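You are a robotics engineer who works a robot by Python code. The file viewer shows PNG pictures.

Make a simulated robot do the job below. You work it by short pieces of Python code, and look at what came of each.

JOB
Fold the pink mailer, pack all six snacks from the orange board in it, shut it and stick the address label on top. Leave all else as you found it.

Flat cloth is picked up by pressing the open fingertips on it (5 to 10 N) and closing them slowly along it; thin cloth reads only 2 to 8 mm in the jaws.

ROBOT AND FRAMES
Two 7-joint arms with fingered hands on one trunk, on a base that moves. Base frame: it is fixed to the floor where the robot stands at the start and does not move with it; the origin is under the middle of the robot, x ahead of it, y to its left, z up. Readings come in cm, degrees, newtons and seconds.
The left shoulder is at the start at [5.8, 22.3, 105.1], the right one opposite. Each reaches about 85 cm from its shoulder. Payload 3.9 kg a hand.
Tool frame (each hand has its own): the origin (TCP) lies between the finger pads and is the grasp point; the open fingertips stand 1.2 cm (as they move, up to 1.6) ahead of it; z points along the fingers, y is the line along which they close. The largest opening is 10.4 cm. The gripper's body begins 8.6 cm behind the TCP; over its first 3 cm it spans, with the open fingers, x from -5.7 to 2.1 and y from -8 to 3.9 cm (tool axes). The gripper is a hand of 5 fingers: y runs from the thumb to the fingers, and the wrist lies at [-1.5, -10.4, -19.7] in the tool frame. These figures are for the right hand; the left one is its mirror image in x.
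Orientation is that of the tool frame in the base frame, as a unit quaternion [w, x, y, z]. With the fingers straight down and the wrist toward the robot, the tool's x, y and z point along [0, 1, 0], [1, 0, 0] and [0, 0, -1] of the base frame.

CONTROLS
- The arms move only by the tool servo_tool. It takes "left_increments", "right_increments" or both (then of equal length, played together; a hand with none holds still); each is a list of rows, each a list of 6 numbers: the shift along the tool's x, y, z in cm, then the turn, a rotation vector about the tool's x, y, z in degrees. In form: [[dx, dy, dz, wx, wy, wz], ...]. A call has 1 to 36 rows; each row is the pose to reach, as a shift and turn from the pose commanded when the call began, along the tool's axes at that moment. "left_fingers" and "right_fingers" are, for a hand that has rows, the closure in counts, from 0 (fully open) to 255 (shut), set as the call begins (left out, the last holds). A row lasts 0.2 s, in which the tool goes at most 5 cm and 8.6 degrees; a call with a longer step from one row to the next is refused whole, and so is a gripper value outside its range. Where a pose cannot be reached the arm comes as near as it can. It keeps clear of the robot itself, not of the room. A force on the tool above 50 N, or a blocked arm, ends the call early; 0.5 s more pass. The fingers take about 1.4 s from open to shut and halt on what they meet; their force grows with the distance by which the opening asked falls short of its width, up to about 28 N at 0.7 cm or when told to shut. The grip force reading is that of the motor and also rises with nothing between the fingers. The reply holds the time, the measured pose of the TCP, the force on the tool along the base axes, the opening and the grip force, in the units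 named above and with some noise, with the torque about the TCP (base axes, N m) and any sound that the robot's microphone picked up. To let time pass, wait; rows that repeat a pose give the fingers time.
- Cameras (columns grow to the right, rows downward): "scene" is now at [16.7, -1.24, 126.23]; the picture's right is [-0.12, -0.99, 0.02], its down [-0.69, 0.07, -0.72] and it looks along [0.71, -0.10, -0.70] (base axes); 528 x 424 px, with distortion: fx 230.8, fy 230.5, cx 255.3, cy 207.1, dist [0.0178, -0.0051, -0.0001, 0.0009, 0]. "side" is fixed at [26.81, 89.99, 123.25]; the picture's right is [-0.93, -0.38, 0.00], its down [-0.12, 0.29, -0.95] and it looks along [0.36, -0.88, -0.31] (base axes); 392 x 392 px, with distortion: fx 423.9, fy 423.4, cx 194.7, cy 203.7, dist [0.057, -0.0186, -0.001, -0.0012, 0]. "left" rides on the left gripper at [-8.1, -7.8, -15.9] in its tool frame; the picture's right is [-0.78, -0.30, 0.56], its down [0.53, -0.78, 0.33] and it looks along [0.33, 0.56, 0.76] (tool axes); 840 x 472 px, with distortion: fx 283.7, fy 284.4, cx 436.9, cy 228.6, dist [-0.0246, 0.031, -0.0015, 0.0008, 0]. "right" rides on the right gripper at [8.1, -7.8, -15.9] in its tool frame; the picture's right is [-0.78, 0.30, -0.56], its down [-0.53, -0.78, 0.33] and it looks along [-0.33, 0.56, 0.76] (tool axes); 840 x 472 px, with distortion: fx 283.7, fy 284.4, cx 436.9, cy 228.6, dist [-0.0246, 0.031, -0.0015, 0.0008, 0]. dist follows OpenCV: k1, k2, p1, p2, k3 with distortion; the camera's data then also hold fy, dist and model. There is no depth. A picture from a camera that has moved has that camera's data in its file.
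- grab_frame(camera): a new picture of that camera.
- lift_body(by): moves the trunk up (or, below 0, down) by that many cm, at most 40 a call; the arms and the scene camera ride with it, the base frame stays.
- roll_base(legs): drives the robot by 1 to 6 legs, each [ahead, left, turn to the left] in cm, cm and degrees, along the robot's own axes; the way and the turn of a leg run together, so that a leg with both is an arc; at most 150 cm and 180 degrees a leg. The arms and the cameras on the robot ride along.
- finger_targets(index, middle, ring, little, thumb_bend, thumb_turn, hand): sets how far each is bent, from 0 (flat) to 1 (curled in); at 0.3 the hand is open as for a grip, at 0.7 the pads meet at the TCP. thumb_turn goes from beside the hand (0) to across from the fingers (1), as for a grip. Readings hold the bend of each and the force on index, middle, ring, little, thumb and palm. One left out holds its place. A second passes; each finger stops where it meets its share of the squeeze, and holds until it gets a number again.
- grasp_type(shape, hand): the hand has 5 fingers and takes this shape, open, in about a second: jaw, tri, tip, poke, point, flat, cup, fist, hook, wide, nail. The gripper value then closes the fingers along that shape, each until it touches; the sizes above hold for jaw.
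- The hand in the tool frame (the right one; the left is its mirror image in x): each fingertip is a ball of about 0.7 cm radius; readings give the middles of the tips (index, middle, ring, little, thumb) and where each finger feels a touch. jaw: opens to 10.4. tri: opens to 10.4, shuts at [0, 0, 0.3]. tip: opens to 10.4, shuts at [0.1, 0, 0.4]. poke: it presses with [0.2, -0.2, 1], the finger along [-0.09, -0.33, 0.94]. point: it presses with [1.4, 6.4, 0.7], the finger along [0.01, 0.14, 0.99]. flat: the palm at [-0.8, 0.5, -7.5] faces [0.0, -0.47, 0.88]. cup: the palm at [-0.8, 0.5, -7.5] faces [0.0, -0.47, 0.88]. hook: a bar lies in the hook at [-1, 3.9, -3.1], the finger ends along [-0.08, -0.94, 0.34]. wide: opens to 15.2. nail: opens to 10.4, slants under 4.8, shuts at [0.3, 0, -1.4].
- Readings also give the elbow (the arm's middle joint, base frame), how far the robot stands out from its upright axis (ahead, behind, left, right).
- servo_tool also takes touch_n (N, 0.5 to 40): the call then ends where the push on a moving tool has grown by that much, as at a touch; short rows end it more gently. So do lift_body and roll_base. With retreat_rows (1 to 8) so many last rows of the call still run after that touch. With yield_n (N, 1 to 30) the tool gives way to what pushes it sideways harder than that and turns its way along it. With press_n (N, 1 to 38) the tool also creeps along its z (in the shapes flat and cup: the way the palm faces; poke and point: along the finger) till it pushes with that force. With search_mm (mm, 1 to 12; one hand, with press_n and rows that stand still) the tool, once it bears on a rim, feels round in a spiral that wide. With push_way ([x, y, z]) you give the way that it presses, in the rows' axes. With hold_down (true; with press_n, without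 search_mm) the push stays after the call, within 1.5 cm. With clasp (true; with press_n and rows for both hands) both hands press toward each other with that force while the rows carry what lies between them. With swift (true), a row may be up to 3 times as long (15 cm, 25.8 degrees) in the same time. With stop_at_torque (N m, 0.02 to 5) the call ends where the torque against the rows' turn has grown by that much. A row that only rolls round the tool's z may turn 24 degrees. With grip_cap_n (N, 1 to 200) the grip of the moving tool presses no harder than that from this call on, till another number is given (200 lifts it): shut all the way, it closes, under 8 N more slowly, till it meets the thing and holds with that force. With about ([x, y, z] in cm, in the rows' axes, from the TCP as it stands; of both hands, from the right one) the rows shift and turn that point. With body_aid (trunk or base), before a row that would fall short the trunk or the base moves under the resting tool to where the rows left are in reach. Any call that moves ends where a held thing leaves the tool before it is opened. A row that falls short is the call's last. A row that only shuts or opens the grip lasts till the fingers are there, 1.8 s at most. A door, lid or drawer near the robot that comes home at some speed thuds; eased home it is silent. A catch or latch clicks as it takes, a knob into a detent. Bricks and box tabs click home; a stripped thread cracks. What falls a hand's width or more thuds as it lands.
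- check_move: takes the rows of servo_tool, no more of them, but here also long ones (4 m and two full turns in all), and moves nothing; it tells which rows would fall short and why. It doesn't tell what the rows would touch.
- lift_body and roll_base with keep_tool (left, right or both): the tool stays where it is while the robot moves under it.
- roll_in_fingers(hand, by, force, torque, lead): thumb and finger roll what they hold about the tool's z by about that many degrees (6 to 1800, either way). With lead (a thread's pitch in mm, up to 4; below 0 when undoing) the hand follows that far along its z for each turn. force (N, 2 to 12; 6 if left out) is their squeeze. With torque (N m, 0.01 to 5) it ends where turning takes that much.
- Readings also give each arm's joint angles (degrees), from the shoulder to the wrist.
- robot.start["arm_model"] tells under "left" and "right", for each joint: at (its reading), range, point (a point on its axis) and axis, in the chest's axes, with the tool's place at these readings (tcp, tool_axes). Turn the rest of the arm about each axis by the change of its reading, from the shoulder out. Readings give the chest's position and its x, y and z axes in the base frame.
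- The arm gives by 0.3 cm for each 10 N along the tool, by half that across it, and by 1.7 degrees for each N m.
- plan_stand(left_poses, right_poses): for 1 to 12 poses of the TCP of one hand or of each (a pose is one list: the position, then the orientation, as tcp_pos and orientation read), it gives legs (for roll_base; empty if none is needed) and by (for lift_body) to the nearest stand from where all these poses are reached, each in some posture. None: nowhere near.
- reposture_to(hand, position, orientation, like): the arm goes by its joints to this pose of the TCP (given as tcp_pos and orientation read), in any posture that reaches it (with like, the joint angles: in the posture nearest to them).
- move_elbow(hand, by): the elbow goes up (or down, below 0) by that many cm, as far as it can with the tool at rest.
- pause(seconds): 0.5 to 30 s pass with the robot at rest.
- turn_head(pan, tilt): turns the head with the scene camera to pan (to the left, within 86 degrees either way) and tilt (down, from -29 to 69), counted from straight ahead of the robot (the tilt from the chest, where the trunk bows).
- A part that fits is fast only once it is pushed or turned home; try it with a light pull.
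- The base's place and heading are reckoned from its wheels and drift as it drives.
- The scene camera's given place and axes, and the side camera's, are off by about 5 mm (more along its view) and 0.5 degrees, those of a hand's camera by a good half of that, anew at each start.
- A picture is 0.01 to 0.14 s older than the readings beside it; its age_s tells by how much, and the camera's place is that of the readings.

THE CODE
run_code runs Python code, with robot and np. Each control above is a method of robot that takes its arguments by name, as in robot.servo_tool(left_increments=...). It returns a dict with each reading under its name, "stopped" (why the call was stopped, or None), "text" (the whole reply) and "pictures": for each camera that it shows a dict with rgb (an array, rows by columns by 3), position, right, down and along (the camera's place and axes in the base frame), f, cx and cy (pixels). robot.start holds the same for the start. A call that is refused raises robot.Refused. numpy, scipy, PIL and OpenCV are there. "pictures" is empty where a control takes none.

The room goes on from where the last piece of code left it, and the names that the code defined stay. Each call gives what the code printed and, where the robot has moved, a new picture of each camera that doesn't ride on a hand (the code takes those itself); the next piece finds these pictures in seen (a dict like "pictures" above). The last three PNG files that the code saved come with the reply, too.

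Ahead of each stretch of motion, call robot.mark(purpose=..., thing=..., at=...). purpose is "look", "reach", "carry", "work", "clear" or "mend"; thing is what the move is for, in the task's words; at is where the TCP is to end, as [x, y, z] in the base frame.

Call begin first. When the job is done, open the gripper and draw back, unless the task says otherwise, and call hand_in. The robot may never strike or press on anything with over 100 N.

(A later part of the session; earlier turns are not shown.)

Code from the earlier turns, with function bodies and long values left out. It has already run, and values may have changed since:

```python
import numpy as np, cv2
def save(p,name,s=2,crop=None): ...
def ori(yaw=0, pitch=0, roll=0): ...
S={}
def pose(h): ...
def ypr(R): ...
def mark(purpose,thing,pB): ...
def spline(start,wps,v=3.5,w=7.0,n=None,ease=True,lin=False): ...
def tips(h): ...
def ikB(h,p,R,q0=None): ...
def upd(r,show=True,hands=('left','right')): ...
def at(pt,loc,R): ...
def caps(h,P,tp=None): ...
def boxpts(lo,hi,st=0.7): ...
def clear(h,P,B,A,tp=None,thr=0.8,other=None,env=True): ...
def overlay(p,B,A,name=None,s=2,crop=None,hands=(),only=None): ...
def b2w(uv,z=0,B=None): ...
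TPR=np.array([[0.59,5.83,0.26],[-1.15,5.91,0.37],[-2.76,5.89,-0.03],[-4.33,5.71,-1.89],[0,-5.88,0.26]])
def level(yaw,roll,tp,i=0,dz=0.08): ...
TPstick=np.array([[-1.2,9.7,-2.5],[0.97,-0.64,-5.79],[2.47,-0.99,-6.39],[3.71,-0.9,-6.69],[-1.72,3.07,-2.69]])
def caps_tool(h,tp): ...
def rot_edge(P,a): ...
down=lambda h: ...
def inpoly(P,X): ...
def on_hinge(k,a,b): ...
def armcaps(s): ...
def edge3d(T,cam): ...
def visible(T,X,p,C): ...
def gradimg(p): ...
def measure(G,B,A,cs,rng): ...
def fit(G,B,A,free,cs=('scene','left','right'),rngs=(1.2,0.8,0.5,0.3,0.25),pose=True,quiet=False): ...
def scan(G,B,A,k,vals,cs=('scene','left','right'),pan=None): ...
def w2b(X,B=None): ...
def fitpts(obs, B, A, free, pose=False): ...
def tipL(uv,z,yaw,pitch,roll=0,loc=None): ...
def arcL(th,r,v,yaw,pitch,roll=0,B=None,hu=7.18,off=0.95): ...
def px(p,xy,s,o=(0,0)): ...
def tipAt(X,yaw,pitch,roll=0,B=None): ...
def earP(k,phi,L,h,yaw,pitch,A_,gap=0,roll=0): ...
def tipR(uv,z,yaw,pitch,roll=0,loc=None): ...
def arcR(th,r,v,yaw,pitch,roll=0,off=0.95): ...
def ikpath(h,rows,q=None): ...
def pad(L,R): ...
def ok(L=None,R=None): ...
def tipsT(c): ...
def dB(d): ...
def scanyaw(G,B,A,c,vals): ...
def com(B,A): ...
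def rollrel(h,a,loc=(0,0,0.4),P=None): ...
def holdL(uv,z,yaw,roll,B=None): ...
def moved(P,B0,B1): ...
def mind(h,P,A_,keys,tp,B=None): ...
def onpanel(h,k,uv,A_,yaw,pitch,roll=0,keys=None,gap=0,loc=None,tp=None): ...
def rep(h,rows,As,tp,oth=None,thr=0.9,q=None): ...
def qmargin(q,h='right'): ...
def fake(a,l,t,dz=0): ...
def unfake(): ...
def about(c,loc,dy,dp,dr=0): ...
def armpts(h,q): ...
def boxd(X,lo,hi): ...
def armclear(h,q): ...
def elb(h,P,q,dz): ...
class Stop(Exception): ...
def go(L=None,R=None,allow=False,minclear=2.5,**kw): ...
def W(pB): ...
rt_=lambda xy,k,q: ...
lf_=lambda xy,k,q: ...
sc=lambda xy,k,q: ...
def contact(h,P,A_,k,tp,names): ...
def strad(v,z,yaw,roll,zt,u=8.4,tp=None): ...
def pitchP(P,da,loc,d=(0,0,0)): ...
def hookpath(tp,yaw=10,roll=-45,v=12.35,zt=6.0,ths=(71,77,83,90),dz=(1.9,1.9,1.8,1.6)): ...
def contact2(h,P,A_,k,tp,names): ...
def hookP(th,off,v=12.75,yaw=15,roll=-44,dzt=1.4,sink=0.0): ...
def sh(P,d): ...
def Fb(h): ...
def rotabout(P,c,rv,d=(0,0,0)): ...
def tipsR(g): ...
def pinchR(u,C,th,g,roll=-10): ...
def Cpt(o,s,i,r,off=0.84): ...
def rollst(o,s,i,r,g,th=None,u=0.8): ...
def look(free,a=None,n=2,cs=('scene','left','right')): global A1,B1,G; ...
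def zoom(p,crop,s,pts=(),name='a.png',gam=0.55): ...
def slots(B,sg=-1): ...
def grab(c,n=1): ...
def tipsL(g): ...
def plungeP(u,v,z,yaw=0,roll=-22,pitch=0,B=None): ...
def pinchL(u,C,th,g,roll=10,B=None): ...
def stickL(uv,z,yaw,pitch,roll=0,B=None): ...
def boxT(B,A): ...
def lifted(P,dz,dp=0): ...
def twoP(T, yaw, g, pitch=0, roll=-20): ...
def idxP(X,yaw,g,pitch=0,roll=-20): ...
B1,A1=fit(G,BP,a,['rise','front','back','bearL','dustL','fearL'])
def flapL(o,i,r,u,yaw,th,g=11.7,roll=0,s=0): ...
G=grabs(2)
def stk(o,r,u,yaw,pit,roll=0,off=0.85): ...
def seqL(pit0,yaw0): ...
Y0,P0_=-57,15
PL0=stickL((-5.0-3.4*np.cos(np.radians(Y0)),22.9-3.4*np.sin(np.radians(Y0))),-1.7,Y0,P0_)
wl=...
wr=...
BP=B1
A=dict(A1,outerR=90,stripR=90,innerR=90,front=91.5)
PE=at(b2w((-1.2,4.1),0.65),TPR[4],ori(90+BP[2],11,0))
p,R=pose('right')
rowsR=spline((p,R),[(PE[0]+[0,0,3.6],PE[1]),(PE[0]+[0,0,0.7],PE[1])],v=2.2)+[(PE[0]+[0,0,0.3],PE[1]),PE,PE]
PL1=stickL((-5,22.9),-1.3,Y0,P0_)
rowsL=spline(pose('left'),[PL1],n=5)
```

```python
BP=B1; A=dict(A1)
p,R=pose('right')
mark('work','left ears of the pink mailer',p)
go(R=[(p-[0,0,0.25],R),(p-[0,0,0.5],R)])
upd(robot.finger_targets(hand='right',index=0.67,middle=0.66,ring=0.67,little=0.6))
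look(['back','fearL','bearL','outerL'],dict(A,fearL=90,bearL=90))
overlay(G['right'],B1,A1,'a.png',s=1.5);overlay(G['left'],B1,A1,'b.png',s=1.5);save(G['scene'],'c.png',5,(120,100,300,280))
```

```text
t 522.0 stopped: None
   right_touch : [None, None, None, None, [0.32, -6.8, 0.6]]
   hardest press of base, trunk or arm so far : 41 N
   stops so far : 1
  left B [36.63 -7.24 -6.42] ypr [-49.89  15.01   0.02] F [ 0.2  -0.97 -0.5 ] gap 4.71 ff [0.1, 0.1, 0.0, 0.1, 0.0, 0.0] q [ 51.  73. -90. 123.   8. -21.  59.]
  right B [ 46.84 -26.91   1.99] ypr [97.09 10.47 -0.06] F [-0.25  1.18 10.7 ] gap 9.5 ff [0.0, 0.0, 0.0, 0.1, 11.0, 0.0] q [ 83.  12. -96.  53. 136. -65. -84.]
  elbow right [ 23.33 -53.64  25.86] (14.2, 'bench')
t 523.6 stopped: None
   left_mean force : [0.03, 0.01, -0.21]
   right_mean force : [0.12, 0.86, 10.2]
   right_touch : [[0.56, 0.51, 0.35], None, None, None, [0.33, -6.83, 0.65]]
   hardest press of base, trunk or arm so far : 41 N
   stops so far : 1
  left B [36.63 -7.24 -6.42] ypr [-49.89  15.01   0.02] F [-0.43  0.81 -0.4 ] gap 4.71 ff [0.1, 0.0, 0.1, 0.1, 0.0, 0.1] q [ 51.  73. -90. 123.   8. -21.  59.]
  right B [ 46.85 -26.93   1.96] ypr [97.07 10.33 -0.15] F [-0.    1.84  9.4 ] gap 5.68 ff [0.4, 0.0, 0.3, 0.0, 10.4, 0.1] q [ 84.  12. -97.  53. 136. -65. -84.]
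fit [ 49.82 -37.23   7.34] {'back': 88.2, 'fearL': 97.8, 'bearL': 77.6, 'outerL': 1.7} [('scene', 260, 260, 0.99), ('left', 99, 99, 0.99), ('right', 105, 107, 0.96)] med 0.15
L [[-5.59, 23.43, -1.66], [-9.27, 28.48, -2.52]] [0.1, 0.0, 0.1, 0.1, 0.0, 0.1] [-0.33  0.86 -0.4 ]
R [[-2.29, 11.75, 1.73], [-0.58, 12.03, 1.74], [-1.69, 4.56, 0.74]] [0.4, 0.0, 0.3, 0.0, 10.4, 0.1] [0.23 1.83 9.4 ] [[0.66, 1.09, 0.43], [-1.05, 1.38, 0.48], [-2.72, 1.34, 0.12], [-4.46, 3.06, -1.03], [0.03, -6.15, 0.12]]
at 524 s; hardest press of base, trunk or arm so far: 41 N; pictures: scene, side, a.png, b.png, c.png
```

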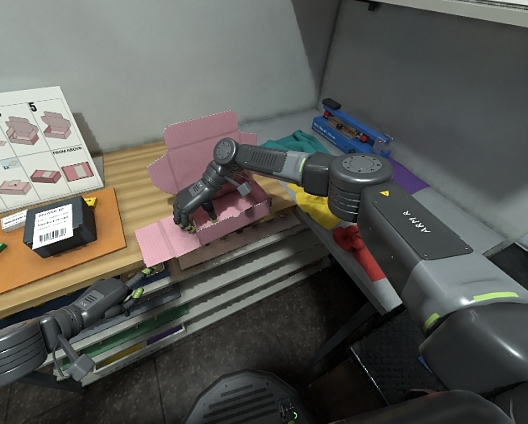

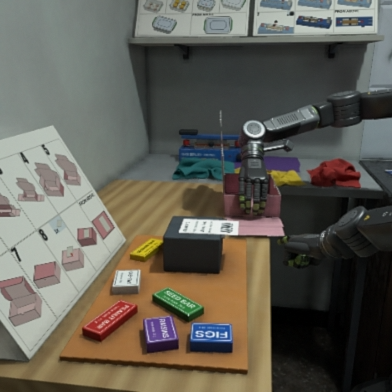

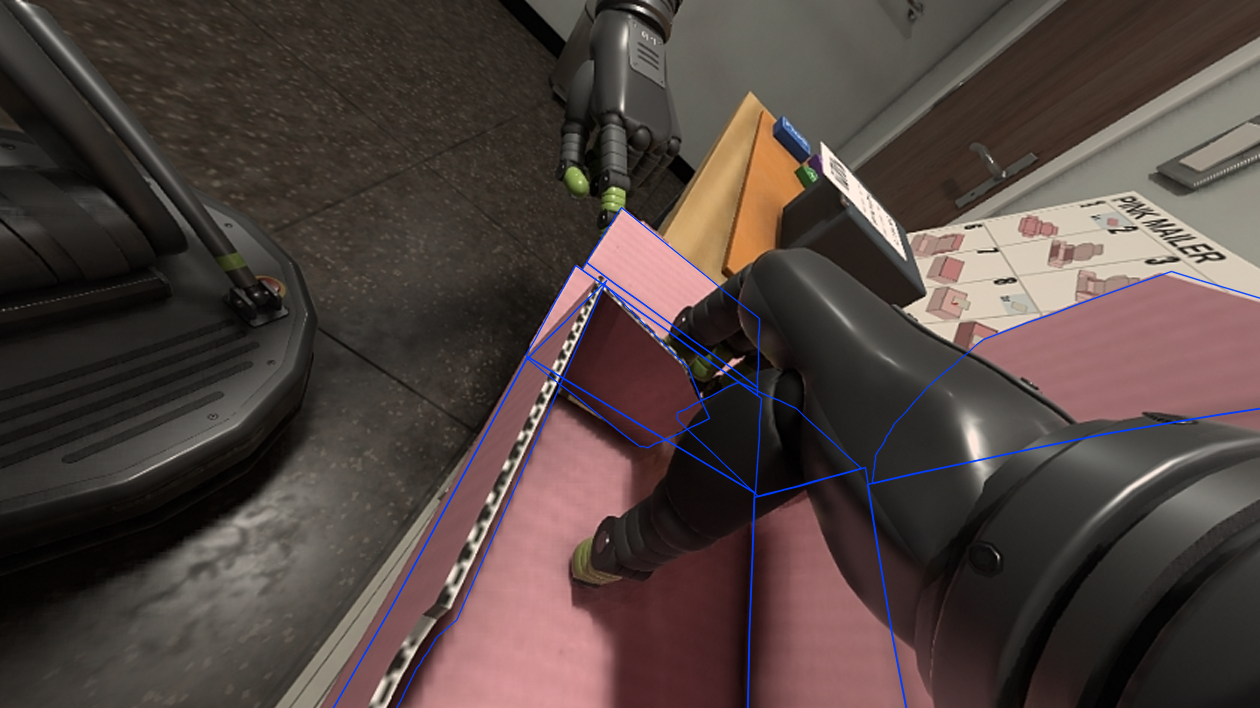

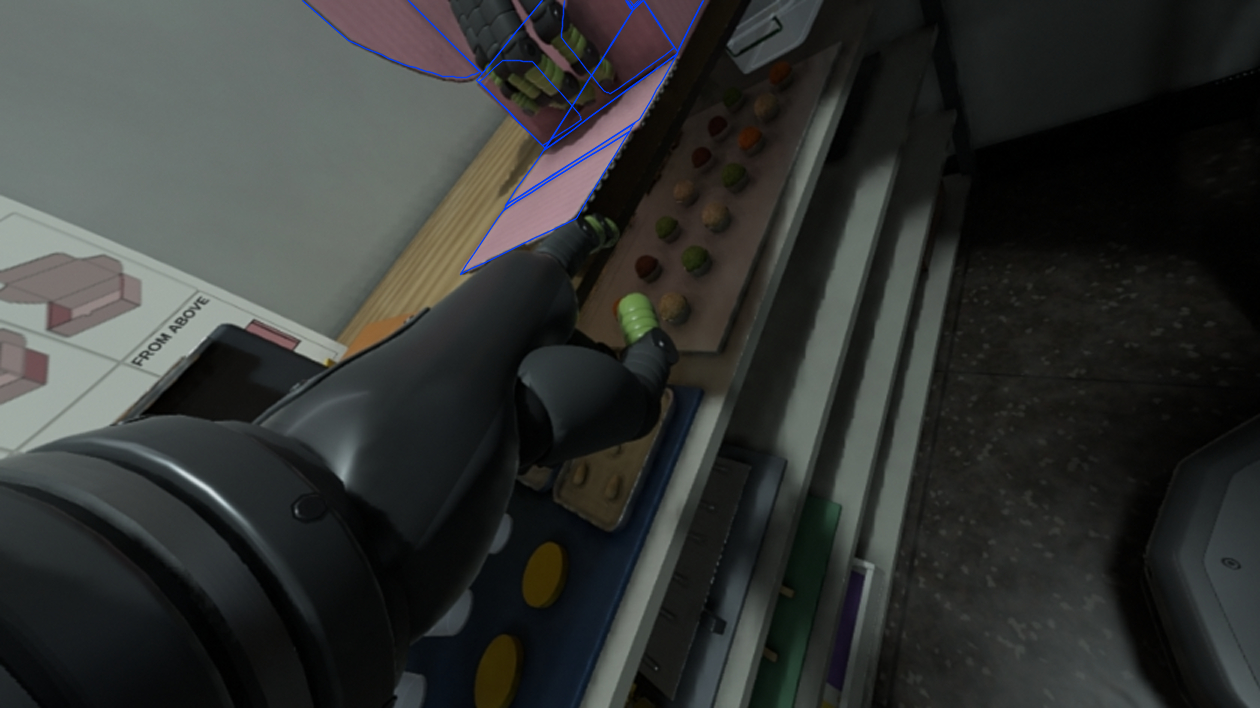

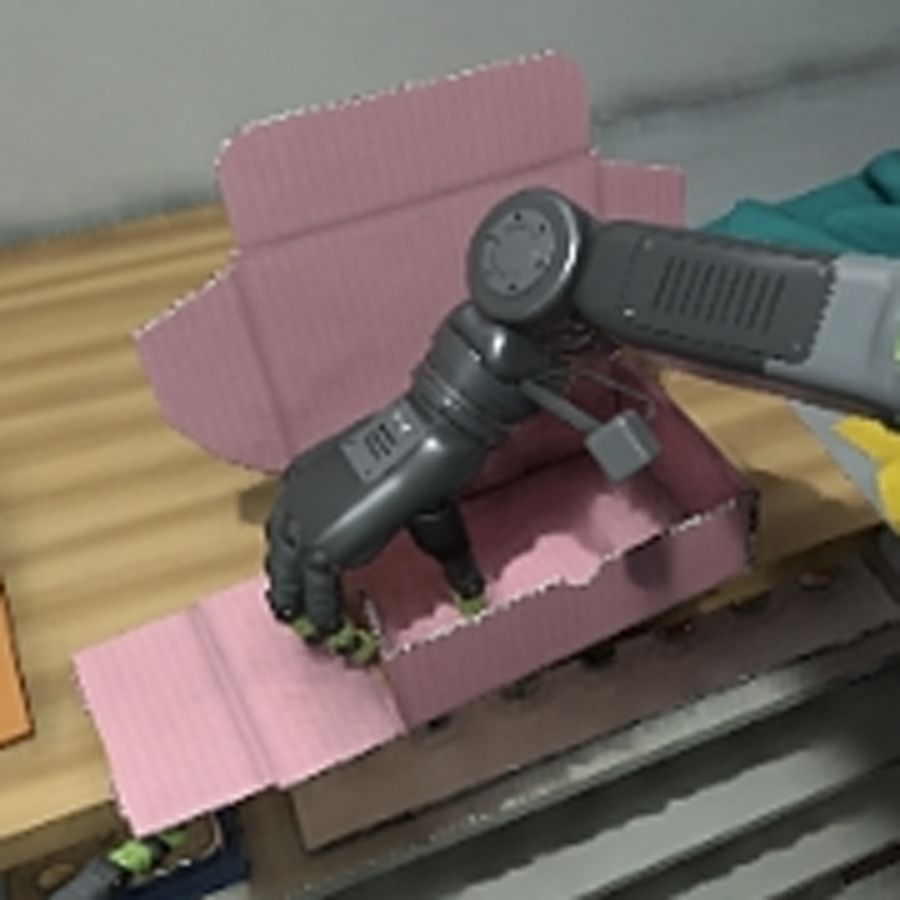

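```python
BP=B1; A=dict(A1,bearL=90)
IL=np.array(S['left_fingertips'][0]); TPS=np.array(S['left_fingertips'])
prog=[(0,4.3,-5.2,-57,15),(12,4.3,-5.0,-58,15),(25,4.2,-4.6,-60,14),(38,4.1,-4.1,-62,13),(50,4.0,-3.6,-64,12),(58,4.0,-3.3,-65,11)]
rows=[stk(*x) for x in prog]
rep('left',rows,[dict(A,outerL=x[0]) for x in prog],TPS,oth=caps('right',pose('right')),thr=1.8)
for o in (40,45,50,55,60): print(o,mind('right',pose('right'),dict(A,outerL=o),['outerL','stripL','innerL'],None))
p,R=pose('right');th=tips('right')[4]
for dp in (8,16,24,32,38):
    P=at(th,S['right_fingertips'][4],ori(ypr(R)[0],ypr(R)[1]+dp,0));q=ikB('right',*P)[0]
    print(dp,w2b(np.array(S['right_fingertips'])@P[1].T+P[0])[:4].round(1).tolist(),clear('right',P,BP,dict(A,outerL=88),thr=1.2),np.round(q),armclear('right',q))
```

```text
[-5.2  22.82 -0.75] [ 53.  73. -90. 124.  11. -22.  57.] 0.0 {'innerL:index2': -0.75, 'innerL:index1': 0.62, 'table:index2': 1.44}
[-5.   22.74  1.67] [ 60.  74. -93. 126.  20. -22.  51.] 0.0 {'innerL:index2': -0.53, 'innerL:index1': 0.6}
[-4.6  22.01  4.16] [ 70.  75. -98. 127.  34. -24.  40.] 0.0 {'innerL:index2': -0.12, 'innerL:index1': 0.75}
[-4.1  20.74  6.41] [  77.   73. -100.  126.   47.  -26.   31.] 0.0 {'innerL:index2': -0.14, 'innerL:index1': 1.15}
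[-3.6  19.16  8.16] [  82.   71. -100.  125.   57.  -29.   24.] 0.0 {'innerL:index2': -0.13, 'innerL:index1': 1.6}
[-3.3  17.96  9.17] [  85.   68. -100.  124.   61.  -31.   22.] 0.0 {'innerL:index2': -0.14}
40 (np.float64(0.16656722761273202), 'outerL:middle2')
45 (np.float64(0.014966416348115463), 'outerL:middle2')
50 (np.float64(-0.13811873108012007), 'outerL:middle2')
55 (np.float64(-0.3491077152976021), 'outerL:little2')
60 (np.float64(-0.6365353965231044), 'outerL:little2')
8 [[-2.3, 11.5, 2.7], [-0.6, 11.8, 2.8], [1.1, 11.7, 3.1], [2.8, 12.9, 4.7]] {'innerL:ring1': -0.97, 'innerL:index1': -0.87, 'innerL:little1': -0.84, 'innerL:middle1': -0.83, 'outerL:index2': -0.82, 'outerL:ring2': -0.6, 'stripL:index1': -0.57} [ 80.  13. -90.  50. 139. -69. -89.] (12.9, 'bench')
16 [[-2.3, 11.2, 3.7], [-0.6, 11.5, 3.8], [1.1, 11.3, 4.1], [2.8, 12.3, 5.9]] {'innerL:ring1': -0.96, 'innerL:middle1': -0.9, 'innerL:index1': -0.83, 'outerL:middle2': -0.79, 'stripL:index2': -0.75, 'innerL:index2': -0.75, 'outerL:ring2': -0.72} [ 76.  14. -86.  46. 144. -73. -94.] (11.3, 'bench')
24 [[-2.3, 10.7, 4.6], [-0.6, 11.0, 4.7], [1.1, 10.7, 5.0], [2.8, 11.5, 6.9]] {'fearL:index2': -0.64, 'stripL:little2': -0.58, 'outerL:little2': -0.53, 'innerL:little2': -0.51, 'bearL:ring2': -0.49, 'innerL:middle1': -0.39, 'outerL:middle2': -0.27} [ 74.  13. -82.  41. 148. -78. -98.] (9.4, 'bench')
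32 [[-2.3, 10.1, 5.4], [-0.6, 10.4, 5.5], [1.1, 10.1, 5.8], [2.8, 10.6, 7.8]] {'fearL:index2': -0.5, 'base:thumb2': -0.2, 'fearL:middle2': -0.18, 'table:thumb2': 0.12, 'innerL:little2': 0.25, 'bearL:ring2': 0.26, 'stripL:little2': 0.32} [  71.   11.  -78.   33.  152.  -84. -103.] (7.2, 'bench')
38 [[-2.3, 9.6, 5.9], [-0.6, 9.8, 6.1], [1.1, 9.5, 6.3], [2.8, 9.8, 8.4]] {'stripR:wrist': -0.36, 'outerR:wrist': -0.29, 'base:thumb2': -0.2, 'fearL:index2': 0.02, 'table:thumb2': 0.12, 'innerR:wrist': 0.13, 'stripR:flange': 0.16} [  70.    8.  -75.   25.  155.  -91. -106.] (5.4, 'bench')
at 524 s; hardest press of base, trunk or arm so far: 41 N; pictures: none, as the robot has not moved
```

```python
p,R=pose('right');th=tips('right')[4];y0,p0,r0=ypr(R)
def Rp(dp): return at(th+dB((0,-np.radians(dp)*0.8)),S['right_fingertips'][4],ori(y0,p0+dp,r0))
for dp in (8,12,16,20,24,27):
    print(dp,[(o,round(mind('right',Rp(dp),dict(A,outerL=o),['outerL','stripL','innerL'],None)[0],2)) for o in (50,60,65,70,75,80,85)])
prog=[(0,4.3,-5.3,-57,15,0),(9,4.3,-5.2,-58,15,0),(20,4.2,-4.9,-59,14,2),(32,4.1,-4.5,-61,13,6),(44,4.0,-4.0,-63,12,11),(55,4.0,-3.6,-65,11,16),(65,3.9,-3.3,-66,10,21),(74,3.8,-3.0,-67,9,25),(80,3.8,-2.9,-68,9,27),(82,3.8,-2.9,-68,9,27)]
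rowsL=[stk(*x[:5]) for x in prog];rowsR=[Rp(x[5]) for x in prog]
for x,PLx,PRx in zip(prog,rowsL,rowsR):
    a=dict(A,outerL=x[0],fearL=100,bearL=100)
    print(x[0],mind('right',PRx,a,['outerL','stripL','innerL'],None),clear('left',PLx,BP,a,thr=1.2,other=caps('right',PRx)),clear('right',PRx,BP,a,thr=0.5))
print(ok(rowsL,rowsR))
```

```text
8 [(50, np.float64(0.77)), (60, np.float64(0.36)), (65, np.float64(-0.02)), (70, np.float64(-0.43)), (75, np.float64(-0.68)), (80, np.float64(-0.88)), (85, np.float64(-0.96))]
12 [(50, np.float64(1.26)), (60, np.float64(0.79)), (65, np.float64(0.54)), (70, np.float64(0.08)), (75, np.float64(-0.37)), (80, np.float64(-0.68)), (85, np.float64(-0.87))]
16 [(50, np.float64(1.76)), (60, np.float64(1.24)), (65, np.float64(0.97)), (70, np.float64(0.64)), (75, np.float64(0.14)), (80, np.float64(-0.36)), (85, np.float64(-0.74))]
20 [(50, np.float64(2.29)), (60, np.float64(1.73)), (65, np.float64(1.42)), (70, np.float64(1.1)), (75, np.float64(0.68)), (80, np.float64(0.14)), (85, np.float64(-0.39))]
24 [(50, np.float64(2.82)), (60, np.float64(2.23)), (65, np.float64(1.9)), (70, np.float64(1.55)), (75, np.float64(1.19)), (80, np.float64(0.69)), (85, np.float64(0.13))]
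27 [(50, np.float64(3.23)), (60, np.float64(2.62)), (65, np.float64(2.27)), (70, np.float64(1.91)), (75, np.float64(1.52)), (80, np.float64(1.11)), (85, np.float64(0.51))]
0 (np.float64(1.0008452378069768), 'outerL:index2') {'innerL:index2': -0.76, 'innerL:index1': 0.67} {'base:thumb2': -0.2, 'table:thumb2': 0.12}
9 (np.float64(0.8755441366173081), 'outerL:middle2') {'innerL:index2': -0.63, 'innerL:index1': 0.64} {'base:thumb2': -0.2, 'table:thumb2': 0.12}
20 (np.float64(0.9259359407208488), 'outerL:middle2') {'innerL:index2': -0.27, 'innerL:index1': 0.62} {'base:thumb2': -0.2, 'table:thumb2': 0.12}
32 (np.float64(1.1486000753568417), 'outerL:middle2') {'innerL:index2': -0.13, 'innerL:index1': 0.9} {'base:thumb2': -0.21, 'table:thumb2': 0.11, 'fearL:index2': 0.38}
44 (np.float64(1.3818897800267012), 'outerL:middle2') {'innerL:index2': -0.12} {'base:thumb2': -0.2, 'table:thumb2': 0.11, 'fearL:index2': 0.13, 'bearL:ring2': 0.48}
55 (np.float64(1.5147790898526456), 'outerL:middle2') {'innerL:index2': -0.13} {'base:thumb2': -0.2, 'fearL:index2': -0.14, 'table:thumb2': 0.11, 'bearL:ring2': 0.15, 'fearL:middle2': 0.39}
65 (np.float64(1.5361035584191218), 'outerL:middle2') {'innerL:index2': -0.12} {'fearL:index2': -0.49, 'bearL:ring2': -0.24, 'base:thumb2': -0.18, 'fearL:middle2': 0.03, 'table:thumb2': 0.12, 'bearL:little2': 0.35}
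74 (np.float64(1.37589661987837), 'outerL:middle2') {'innerL:index2': -0.09} {'fearL:index2': -0.84, 'bearL:ring2': -0.58, 'fearL:middle2': -0.3, 'base:thumb2': -0.18, 'table:thumb2': 0.13, 'bearL:little2': 0.23, 'bearL:middle2': 0.49}
80 (np.float64(1.1149086677548778), 'stripL:little2') {'innerL:index2': -0.11} {'fearL:index2': -0.68, 'bearL:ring2': -0.66, 'fearL:middle2': -0.42, 'base:thumb2': -0.19, 'table:thumb2': 0.14, 'bearL:little2': 0.31, 'bearL:middle2': 0.42}
82 (np.float64(0.872679225062947), 'stripL:little2') {'innerL:index2': -0.11} {'fearL:index2': -0.68, 'bearL:ring2': -0.66, 'fearL:middle2': -0.42, 'base:thumb2': -0.19, 'table:thumb2': 0.14, 'bearL:little2': 0.31, 'bearL:middle2': 0.42}
True
at 524 s; hardest press of base, trunk or arm so far: 41 N; pictures: scene, side
```

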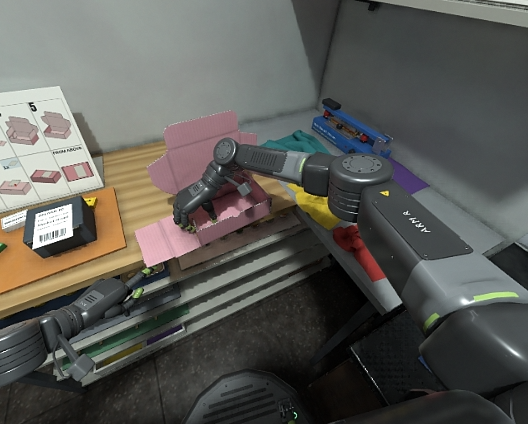

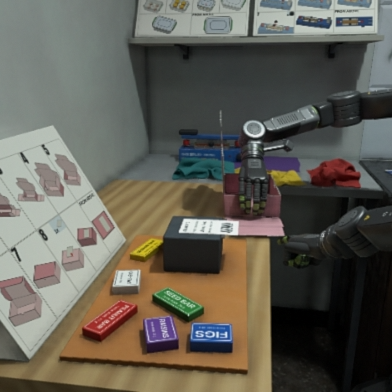

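```python
prog=[(0,4.3,-5.3,-57,15,0),(8,4.3,-5.2,-58,15,0),(19,4.2,-4.9,-59,14,0),(31,4.1,-4.5,-61,13,3),(43,4.0,-4.0,-63,12,8),(55,4.0,-3.6,-65,11,14),(66,3.9,-3.3,-66,10,19),(75,3.8,-3.0,-67,9,23),(81,3.8,-2.9,-68,9,25),(84,3.8,-2.9,-68,9,26)]
rowsL=[stk(*x[:5]) for x in prog];rowsR=[Rp(x[5]) for x in prog]
mark('work','left side wall of the pink mailer',rowsL[-1][0])
go(L=rowsL,R=rowsR)
look(['back','front','fearL','outerL','stripL','innerL'],dict(A,outerL=82,fearL=103,bearL=100))
overlay(G['right'],B1,A1,'a.png',s=1.5);overlay(G['left'],B1,A1,'b.png',s=1.5);save(G['scene'],'c.png',5,(120,100,300,280))
```

```text
t 524.6 stopped: stopped in row 2 (right hand): the held thing left the tool; the commanded pose is now the measured one
   right_touch : [[0.64, 0.5, 0.27], None, None, None, [0.31, -6.43, 0.75]]
   hardest press of base, trunk or arm so far : 41 N
   stops so far : 1
  left B [36.89 -7.15 -6.48] ypr [-50.01  15.06  -0.12] F [0.11 0.49 0.1 ] gap 4.8 ff [0.2, 0.1, 0.0, 0.0, 0.0, 0.1] q [ 51.  73. -89. 123.   8. -21.  58.]
  right B [ 47.05 -26.9    1.98] ypr [97.08  9.77 -0.05] F [0.57 0.28 1.6 ] gap 5.55 ff [0.3, 0.1, 0.2, 0.0, 1.6, 0.1] q [ 84.  12. -97.  53. 136. -65. -83.]
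  elbow left [16.98 29.67 23.92] (13.4, 'bench')
  elbow right [ 23.41 -53.33  26.06] (14.5, 'bench')
Traceback (most recent call last):
  File "code190", line 4, in <module>
    go(L=rowsL,R=rowsR)
    ~~^^^^^^^^^^^^^^^^^
  File "code106", line 12, in go
    if bad and not allow: raise Stop(str(r['stopped']))
                          ^^^^^^^^^^^^^^^^^^^^^^^^^^^^^
Stop: stopped in row 2 (right hand): the held thing left the tool; the commanded pose is now the measured one
at 525 s; hardest press of base, trunk or arm so far: 41 N; pictures: scene, side
```

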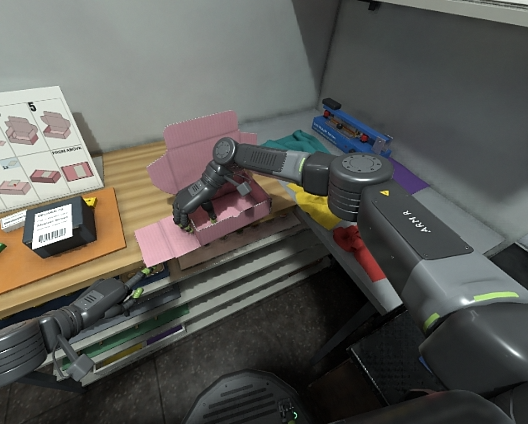

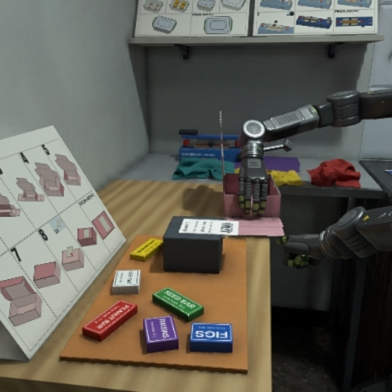

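```python
p,R=pose('right');th=tips('right')[4]-[0,0,0.5];y0,p0,r0=ypr(R)
rowsL=[stk(*x[:5]) for x in prog];rowsR=[Rp(x[5]+0.5) for x in prog]
go(L=rowsL,R=rowsR,allow=True)
look(['back','front','fearL','outerL','stripL','innerL'],dict(A,outerL=82,fearL=103,bearL=100) if not S['stopped'] else A)
overlay(G['right'],B1,A1,'a.png',s=1.5);overlay(G['left'],B1,A1,'b.png',s=1.5);save(G['scene'],'c.png',5,(120,100,300,280))
```

```text
t 525.6 stopped: stopped in row 2 (right hand): the held thing left the tool; the commanded pose is now the measured one
   right_touch : [None, None, None, None, [0.35, -6.26, 0.82]]
   hardest press of base, trunk or arm so far : 41 N
   stops so far : 1
  left B [36.86 -7.59 -5.93] ypr [-50.01  15.06  -0.12] F [-0.15  0.24  0.1 ] gap 4.81 ff [0.0, 0.0, 0.0, 0.0, 0.0, 0.0] q [ 52.  73. -89. 124.   9. -22.  57.]
  right B [ 47.05 -26.89   1.98] ypr [96.97  9.79  0.07] F [-0.13  0.34  2.  ] gap 5.48 ff [0.3, 0.0, 0.2, 0.1, 1.6, 0.1] q [ 84.  12. -96.  53. 135. -65. -83.]
  elbow left [17.35 29.59 24.04] (13.6, 'bench')
  elbow right [ 23.6  -53.74  26.32] (14.4, 'bench')
fit [ 49.72 -37.28   7.06] {'back': 87.8, 'front': 92.8, 'fearL': 92.9, 'outerL': 0.9, 'stripL': 8.1, 'innerL': -3.5} [('scene', 257, 258, 0.99), ('left', 100, 100, 0.97), ('right', 111, 112, 0.98)] med 0.17
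L [[-5.29, 23.16, -0.98], [-9.11, 28.1, -2.02]] [0.0, 0.0, 0.0, 0.0, 0.0, 0.0] [-0.12  0.26  0.1 ]
R [[-2.03, 11.79, 1.74], [-0.23, 12.01, 1.79], [-1.46, 4.87, 0.81]] [0.3, 0.0, 0.2, 0.1, 1.6, 0.1] [-0.09  0.35  2.  ] [[0.66, 1.09, 0.43], [-1.14, 1.32, 0.42], [-2.79, 1.23, 0.02], [-4.28, 2.28, -1.24], [0.08, -5.88, 0.17]]
at 526 s; hardest press of base, trunk or arm so far: 41 N; pictures: scene, side, a.png, b.png, c.png
```

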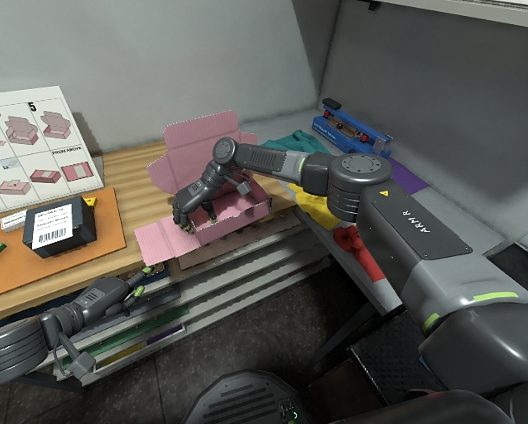

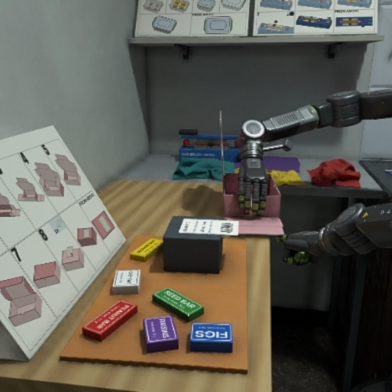

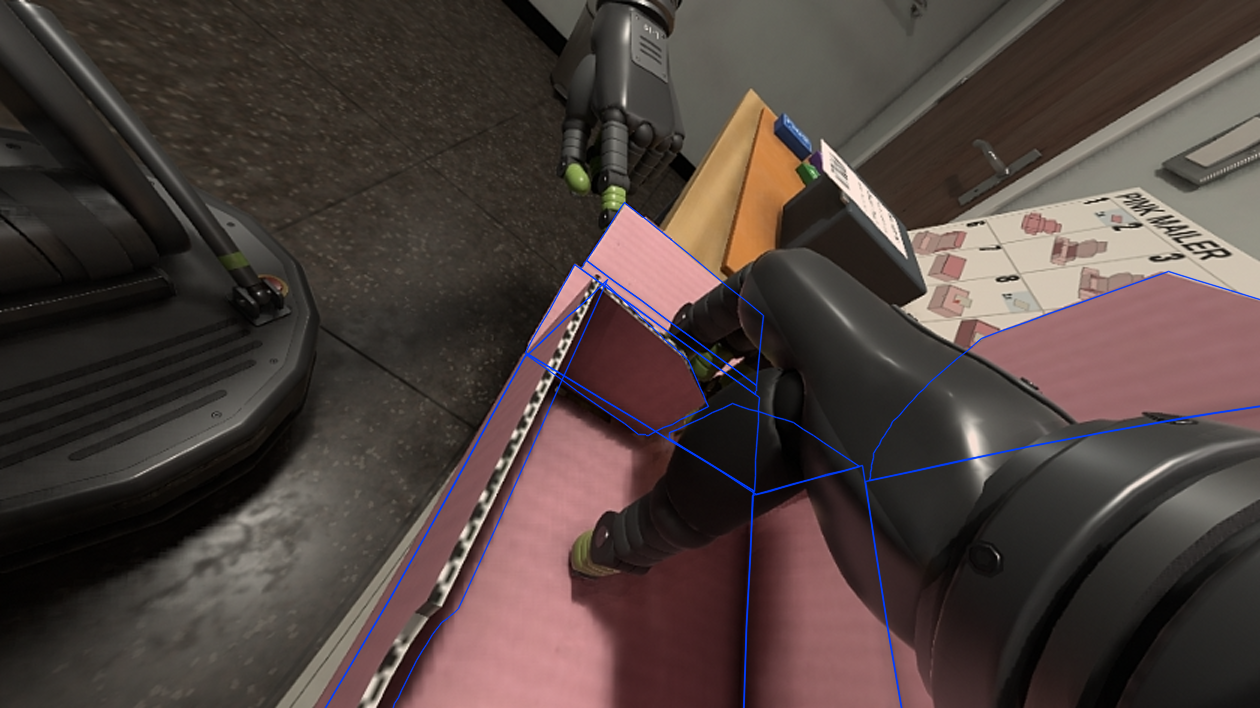

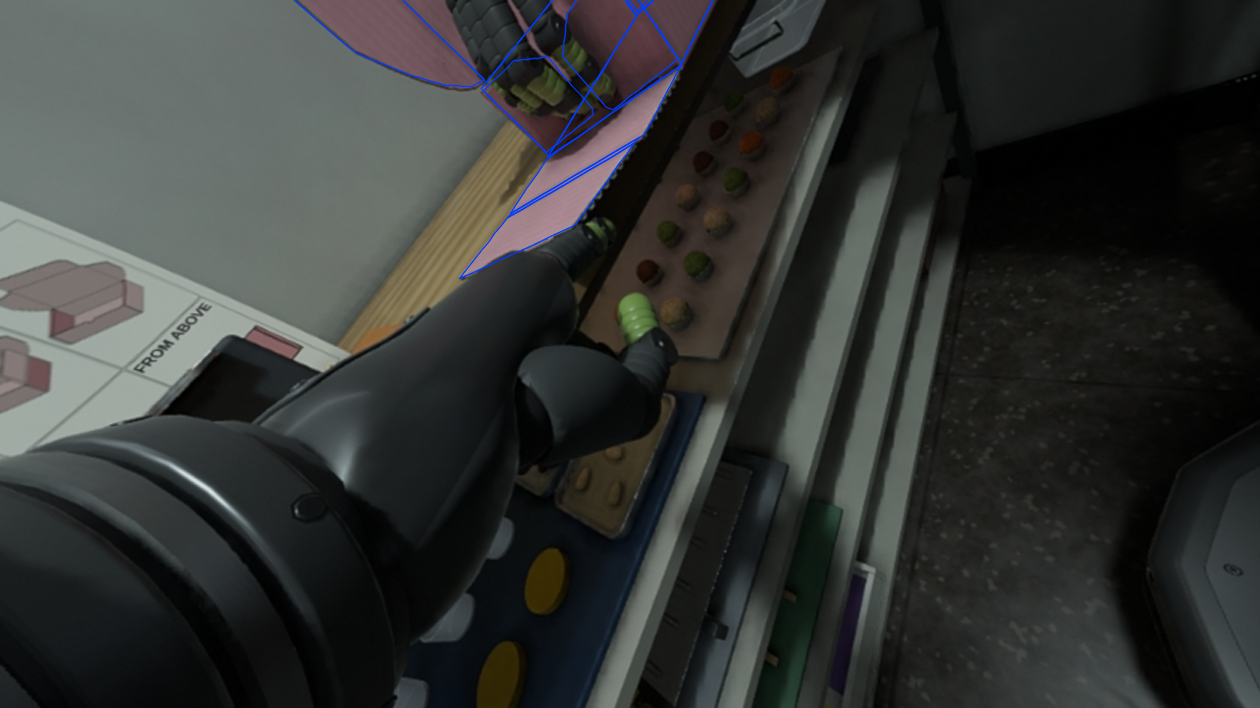

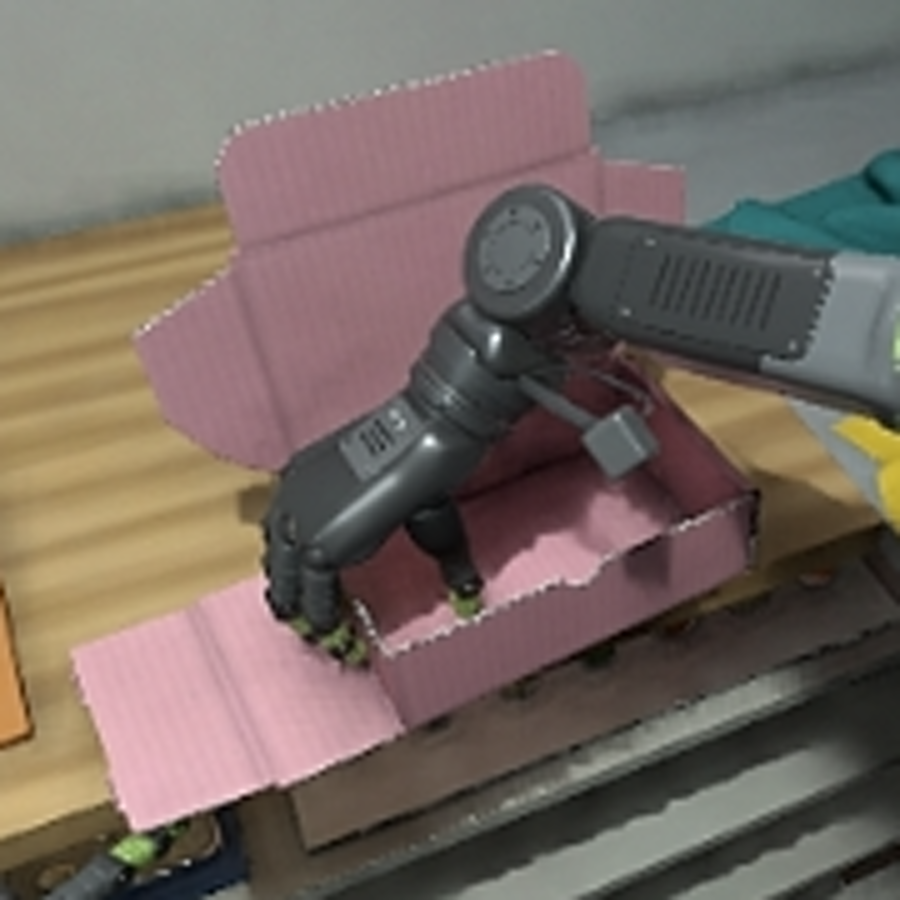

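```python
p,R=pose('right')
r=go(R=[(p-[0,0,0.3],R)],press_n=10,hold_down=True,push_way=down('right'),allow=True)
print(Fb('right'))
if not r['stopped']:
    rowsL=[stk(*x[:5]) for x in [(4,4.3,-5.2,-57,15),(13,4.3,-5.1,-58,15),(24,4.2,-4.8,-59,14),(35,4.1,-4.4,-61,13),(43,4.0,-4.0,-63,12)]]
    go(L=rowsL,allow=True)
    look(['back','front','fearL','outerL','innerL'],dict(A,outerL=42,fearL=93,bearL=90) if not S['stopped'] else A)
    overlay(G['right'],B1,A1,'a.png',s=1.5);overlay(G['left'],B1,A1,'b.png',s=1.5)
```

```text
t 526.5 stopped: None
   left_touch : [[-0.86, 8.49, -4.59], None, None, None, None]
   right_still pressing with : 10
   right_touch : [None, None, None, None, [0.44, -6.64, 0.74]]
   hardest press of base, trunk or arm so far : 41 N
   stops so far : 1
  left B [36.71 -7.48 -5.96] ypr [-49.88  15.16   0.07] F [ 0.91 -0.51 -0.4 ] gap 5.03 ff [0.4, 0.0, 0.0, 0.0, 0.0, 0.0] q [ 51.  73. -89. 123.   9. -22.  57.]
  right B [ 46.95 -26.95   2.  ] ypr [96.97  9.43  0.02] F [-1.14  0.87 10.1 ] gap 5.54 ff [0.2, 0.1, 0.2, 0.0, 9.7, 0.0] q [ 83.  11. -96.  53. 135. -65. -83.]
  elbow right [ 23.31 -53.04  26.2 ] (14.3, 'bench')
[-1.02  1.   10.1 ]
t 528.1 stopped: None
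   left_touch : [[-1.59, 10.64, -2.78], None, None, None, None]
   right_still pressing with : 10
   right_touch : [None, [-1.25, 3.14, 0.11], None, None, [0.47, -6.56, 0.67]]
   hardest press of base, trunk or arm so far : 41 N
   stops so far : 1
  left B [39.29 -9.78  2.91] ypr [-55.69  11.89  -0.26] F [-1.02  0.94 -0.3 ] gap 4.96 ff [1.5, 0.0, 0.1, 0.1, 0.0, 0.0] q [ 78.  72. -98. 126.  54. -28.  26.]
  right B [ 47.1  -26.81   1.88] ypr [96.94  9.07 -0.04] F [0.26 1.17 9.4 ] gap 5.52 ff [0.3, 1.0, 0.2, 0.1, 8.8, 0.1] q [ 84.  11. -96.  53. 135. -65. -83.]
  elbow left [19.51 29.1  28.6 ] (15.4, 'disp')
fit [ 49.73 -37.36   6.87] {'back': 88.0, 'front': 92.8, 'fearL': 91.8, 'outerL': 41.1, 'innerL': 12.5} [('scene', 264, 264, 0.99), ('left', 170, 182, 0.91), ('right', 121, 122, 0.95)] med 0.2
L [[-3.9, 20.04, 7.67], [-7.25, 25.51, 6.68]] [1.5, 0.0, 0.1, 0.1, 0.0, 0.0] [-0.89  1.06 -0.3 ]
R [[-1.95, 11.98, 1.68], [-0.27, 12.05, 1.65], [-1.47, 4.92, 0.72]] [0.3, 1.0, 0.2, 0.1, 8.8, 0.1] [0.41 1.13 9.4 ] [[0.59, 1.15, 0.39], [-1.09, 1.21, 0.43], [-2.79, 1.23, 0.02], [-4.28, 2.28, -1.24], [0.12, -5.97, 0.22]]
at 528 s; hardest press of base, trunk or arm so far: 41 N; pictures: scene, side, a.png, b.png
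```

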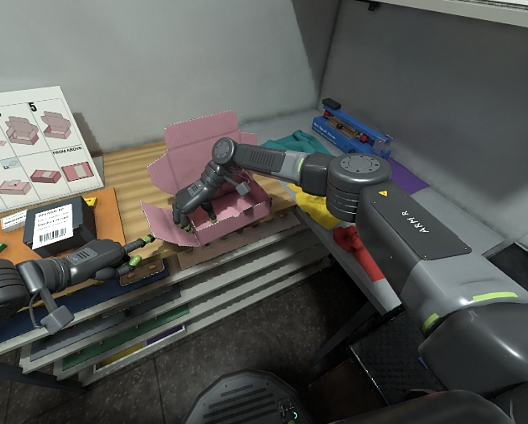

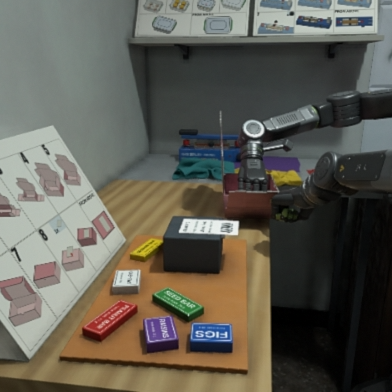

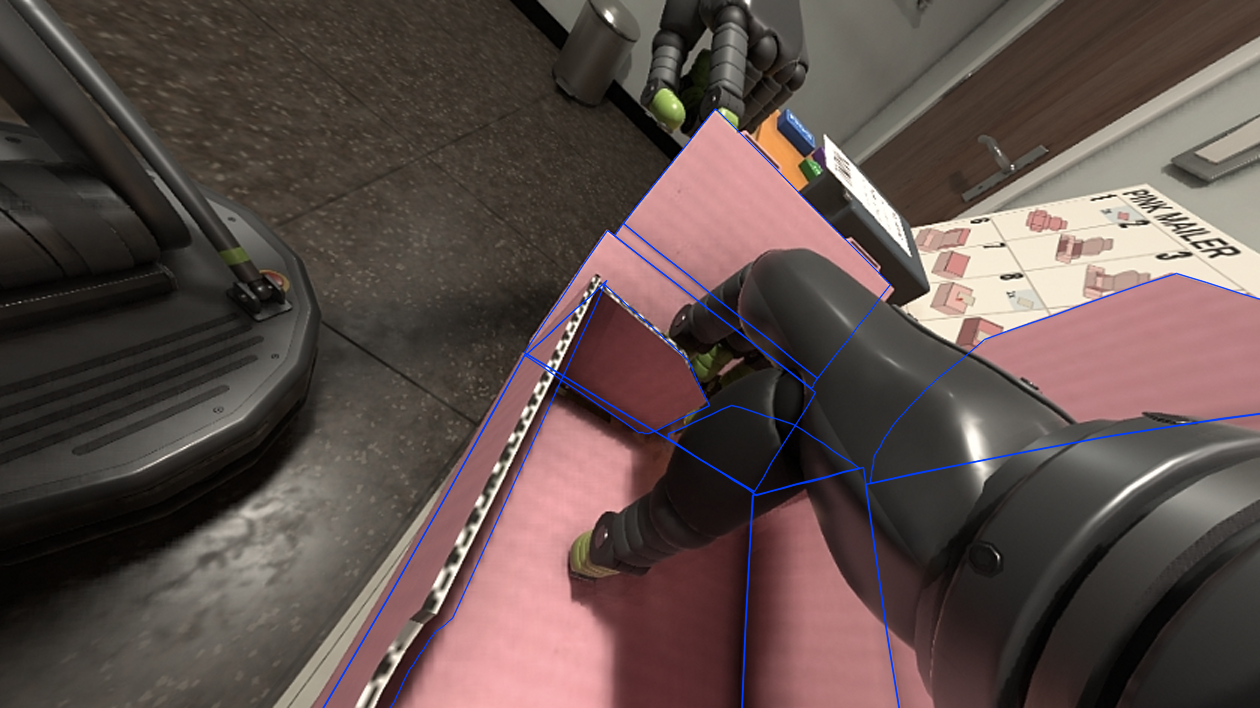

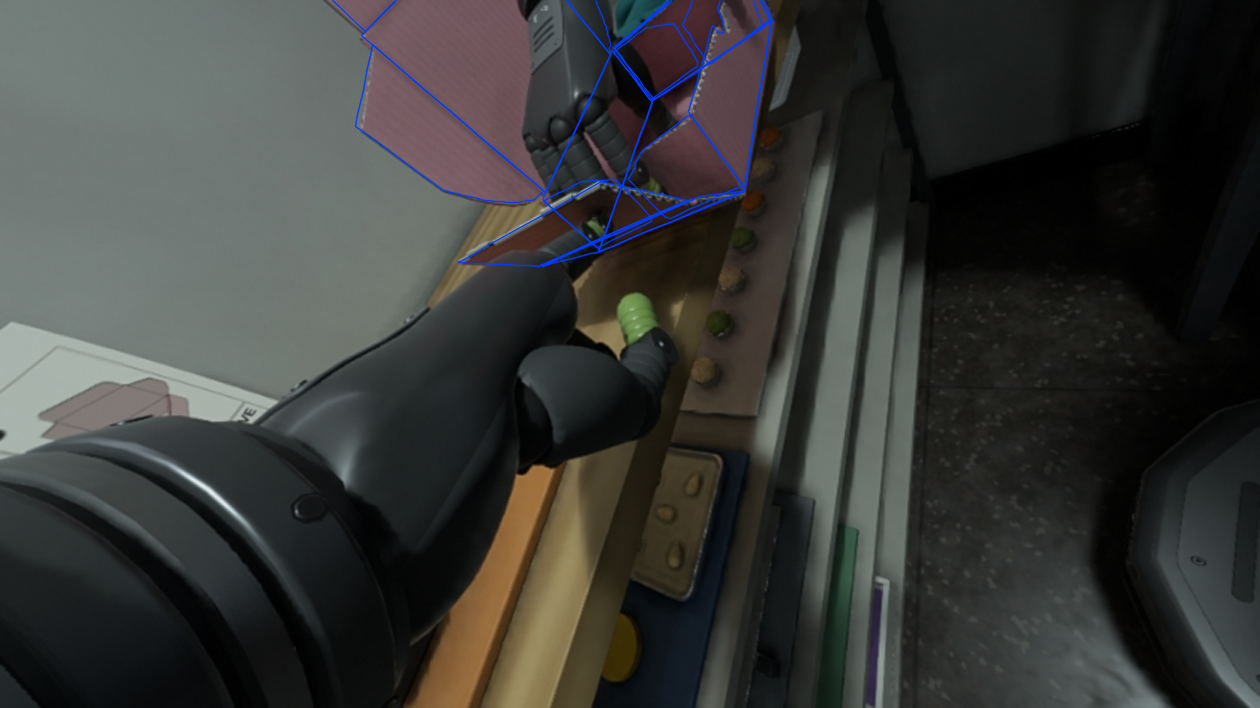

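```python
BP=B1; A=dict(A1)
p,R=pose('right');th=tips('right')[4];y0,p0,r0=ypr(R)
prog=[(44,4.0,-3.9,-63,12,5),(50,4.0,-3.7,-64,11.5,12),(60,3.9,-3.4,-65,11,18),(70,3.9,-3.1,-66,10,23),(79,3.8,-2.9,-67,9,26),(84,3.8,-2.9,-68,9,27)]
rowsL=[stk(*x[:5]) for x in prog];rowsR=[Rp(x[5]) for x in prog]
go(L=rowsL,R=rowsR,allow=True)
look(['back','front','fearL','outerL','innerL'],dict(A,outerL=80,fearL=103,bearL=100) if not S['stopped'] else A)
overlay(G['right'],B1,A1,'a.png',s=1.5);overlay(G['left'],B1,A1,'b.png',s=1.5)
```

```text
t 530.6 stopped: None
   left_touch : [[-0.64, 10.84, -3.02], None, None, None, None]
   right_touch : [[0.67, 0.79, -0.52], None, None, None, [0.55, -6.41, 0.81]]
   hardest press of base, trunk or arm so far : 41 N
   stops so far : 1
  left B [ 42.07 -15.95   7.21] ypr [-61.06   9.23   0.07] F [-0.13  0.34 -0.2 ] gap 5.22 ff [0.6, 0.0, 0.0, 0.0, 0.1, 0.1] q [ 89.  60. -99. 119.  68. -36.  20.]
  right B [ 47.33 -28.72   4.51] ypr [97.11 36.03 -0.19] F [-0.08 -2.23 13.  ] gap 4.95 ff [0.5, 0.0, 0.2, 0.1, 12.6, 0.1] q [ 72.  12. -75.  38. 143. -81. -98.]
  elbow left [25.66 24.19 30.4 ] (15.7, 'disp')
  elbow right [ 22.16 -52.85  20.43] (9.0, 'bench')
fit [ 49.72 -37.35   6.39] {'back': 87.9, 'front': 92.8, 'fearL': 110.6, 'outerL': 82.7, 'innerL': 10.4} [('scene', 236, 236, 0.98), ('left', 194, 197, 0.92), ('right', 106, 108, 0.95)] med 0.13
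L [[-1.84, 13.29, 11.68], [-5.62, 18.87, 10.84]] [0.6, 0.0, 0.0, 0.0, 0.1, 0.1] [-0.09  0.35 -0.2 ]
R [[-1.86, 9.73, 4.73], [-0.34, 10.09, 4.88], [-1.56, 4.41, 1.1]] [0.5, 0.0, 0.2, 0.1, 12.6, 0.1] [-0.35 -2.21 13.  ] [[0.43, 0.85, 0.35], [-1.09, 1.21, 0.43], [-2.79, 1.23, 0.02], [-4.28, 2.28, -1.24], [0.21, -5.59, 0.15]]
at 531 s; hardest press of base, trunk or arm so far: 41 N; pictures: scene, side, a.png, b.png
```

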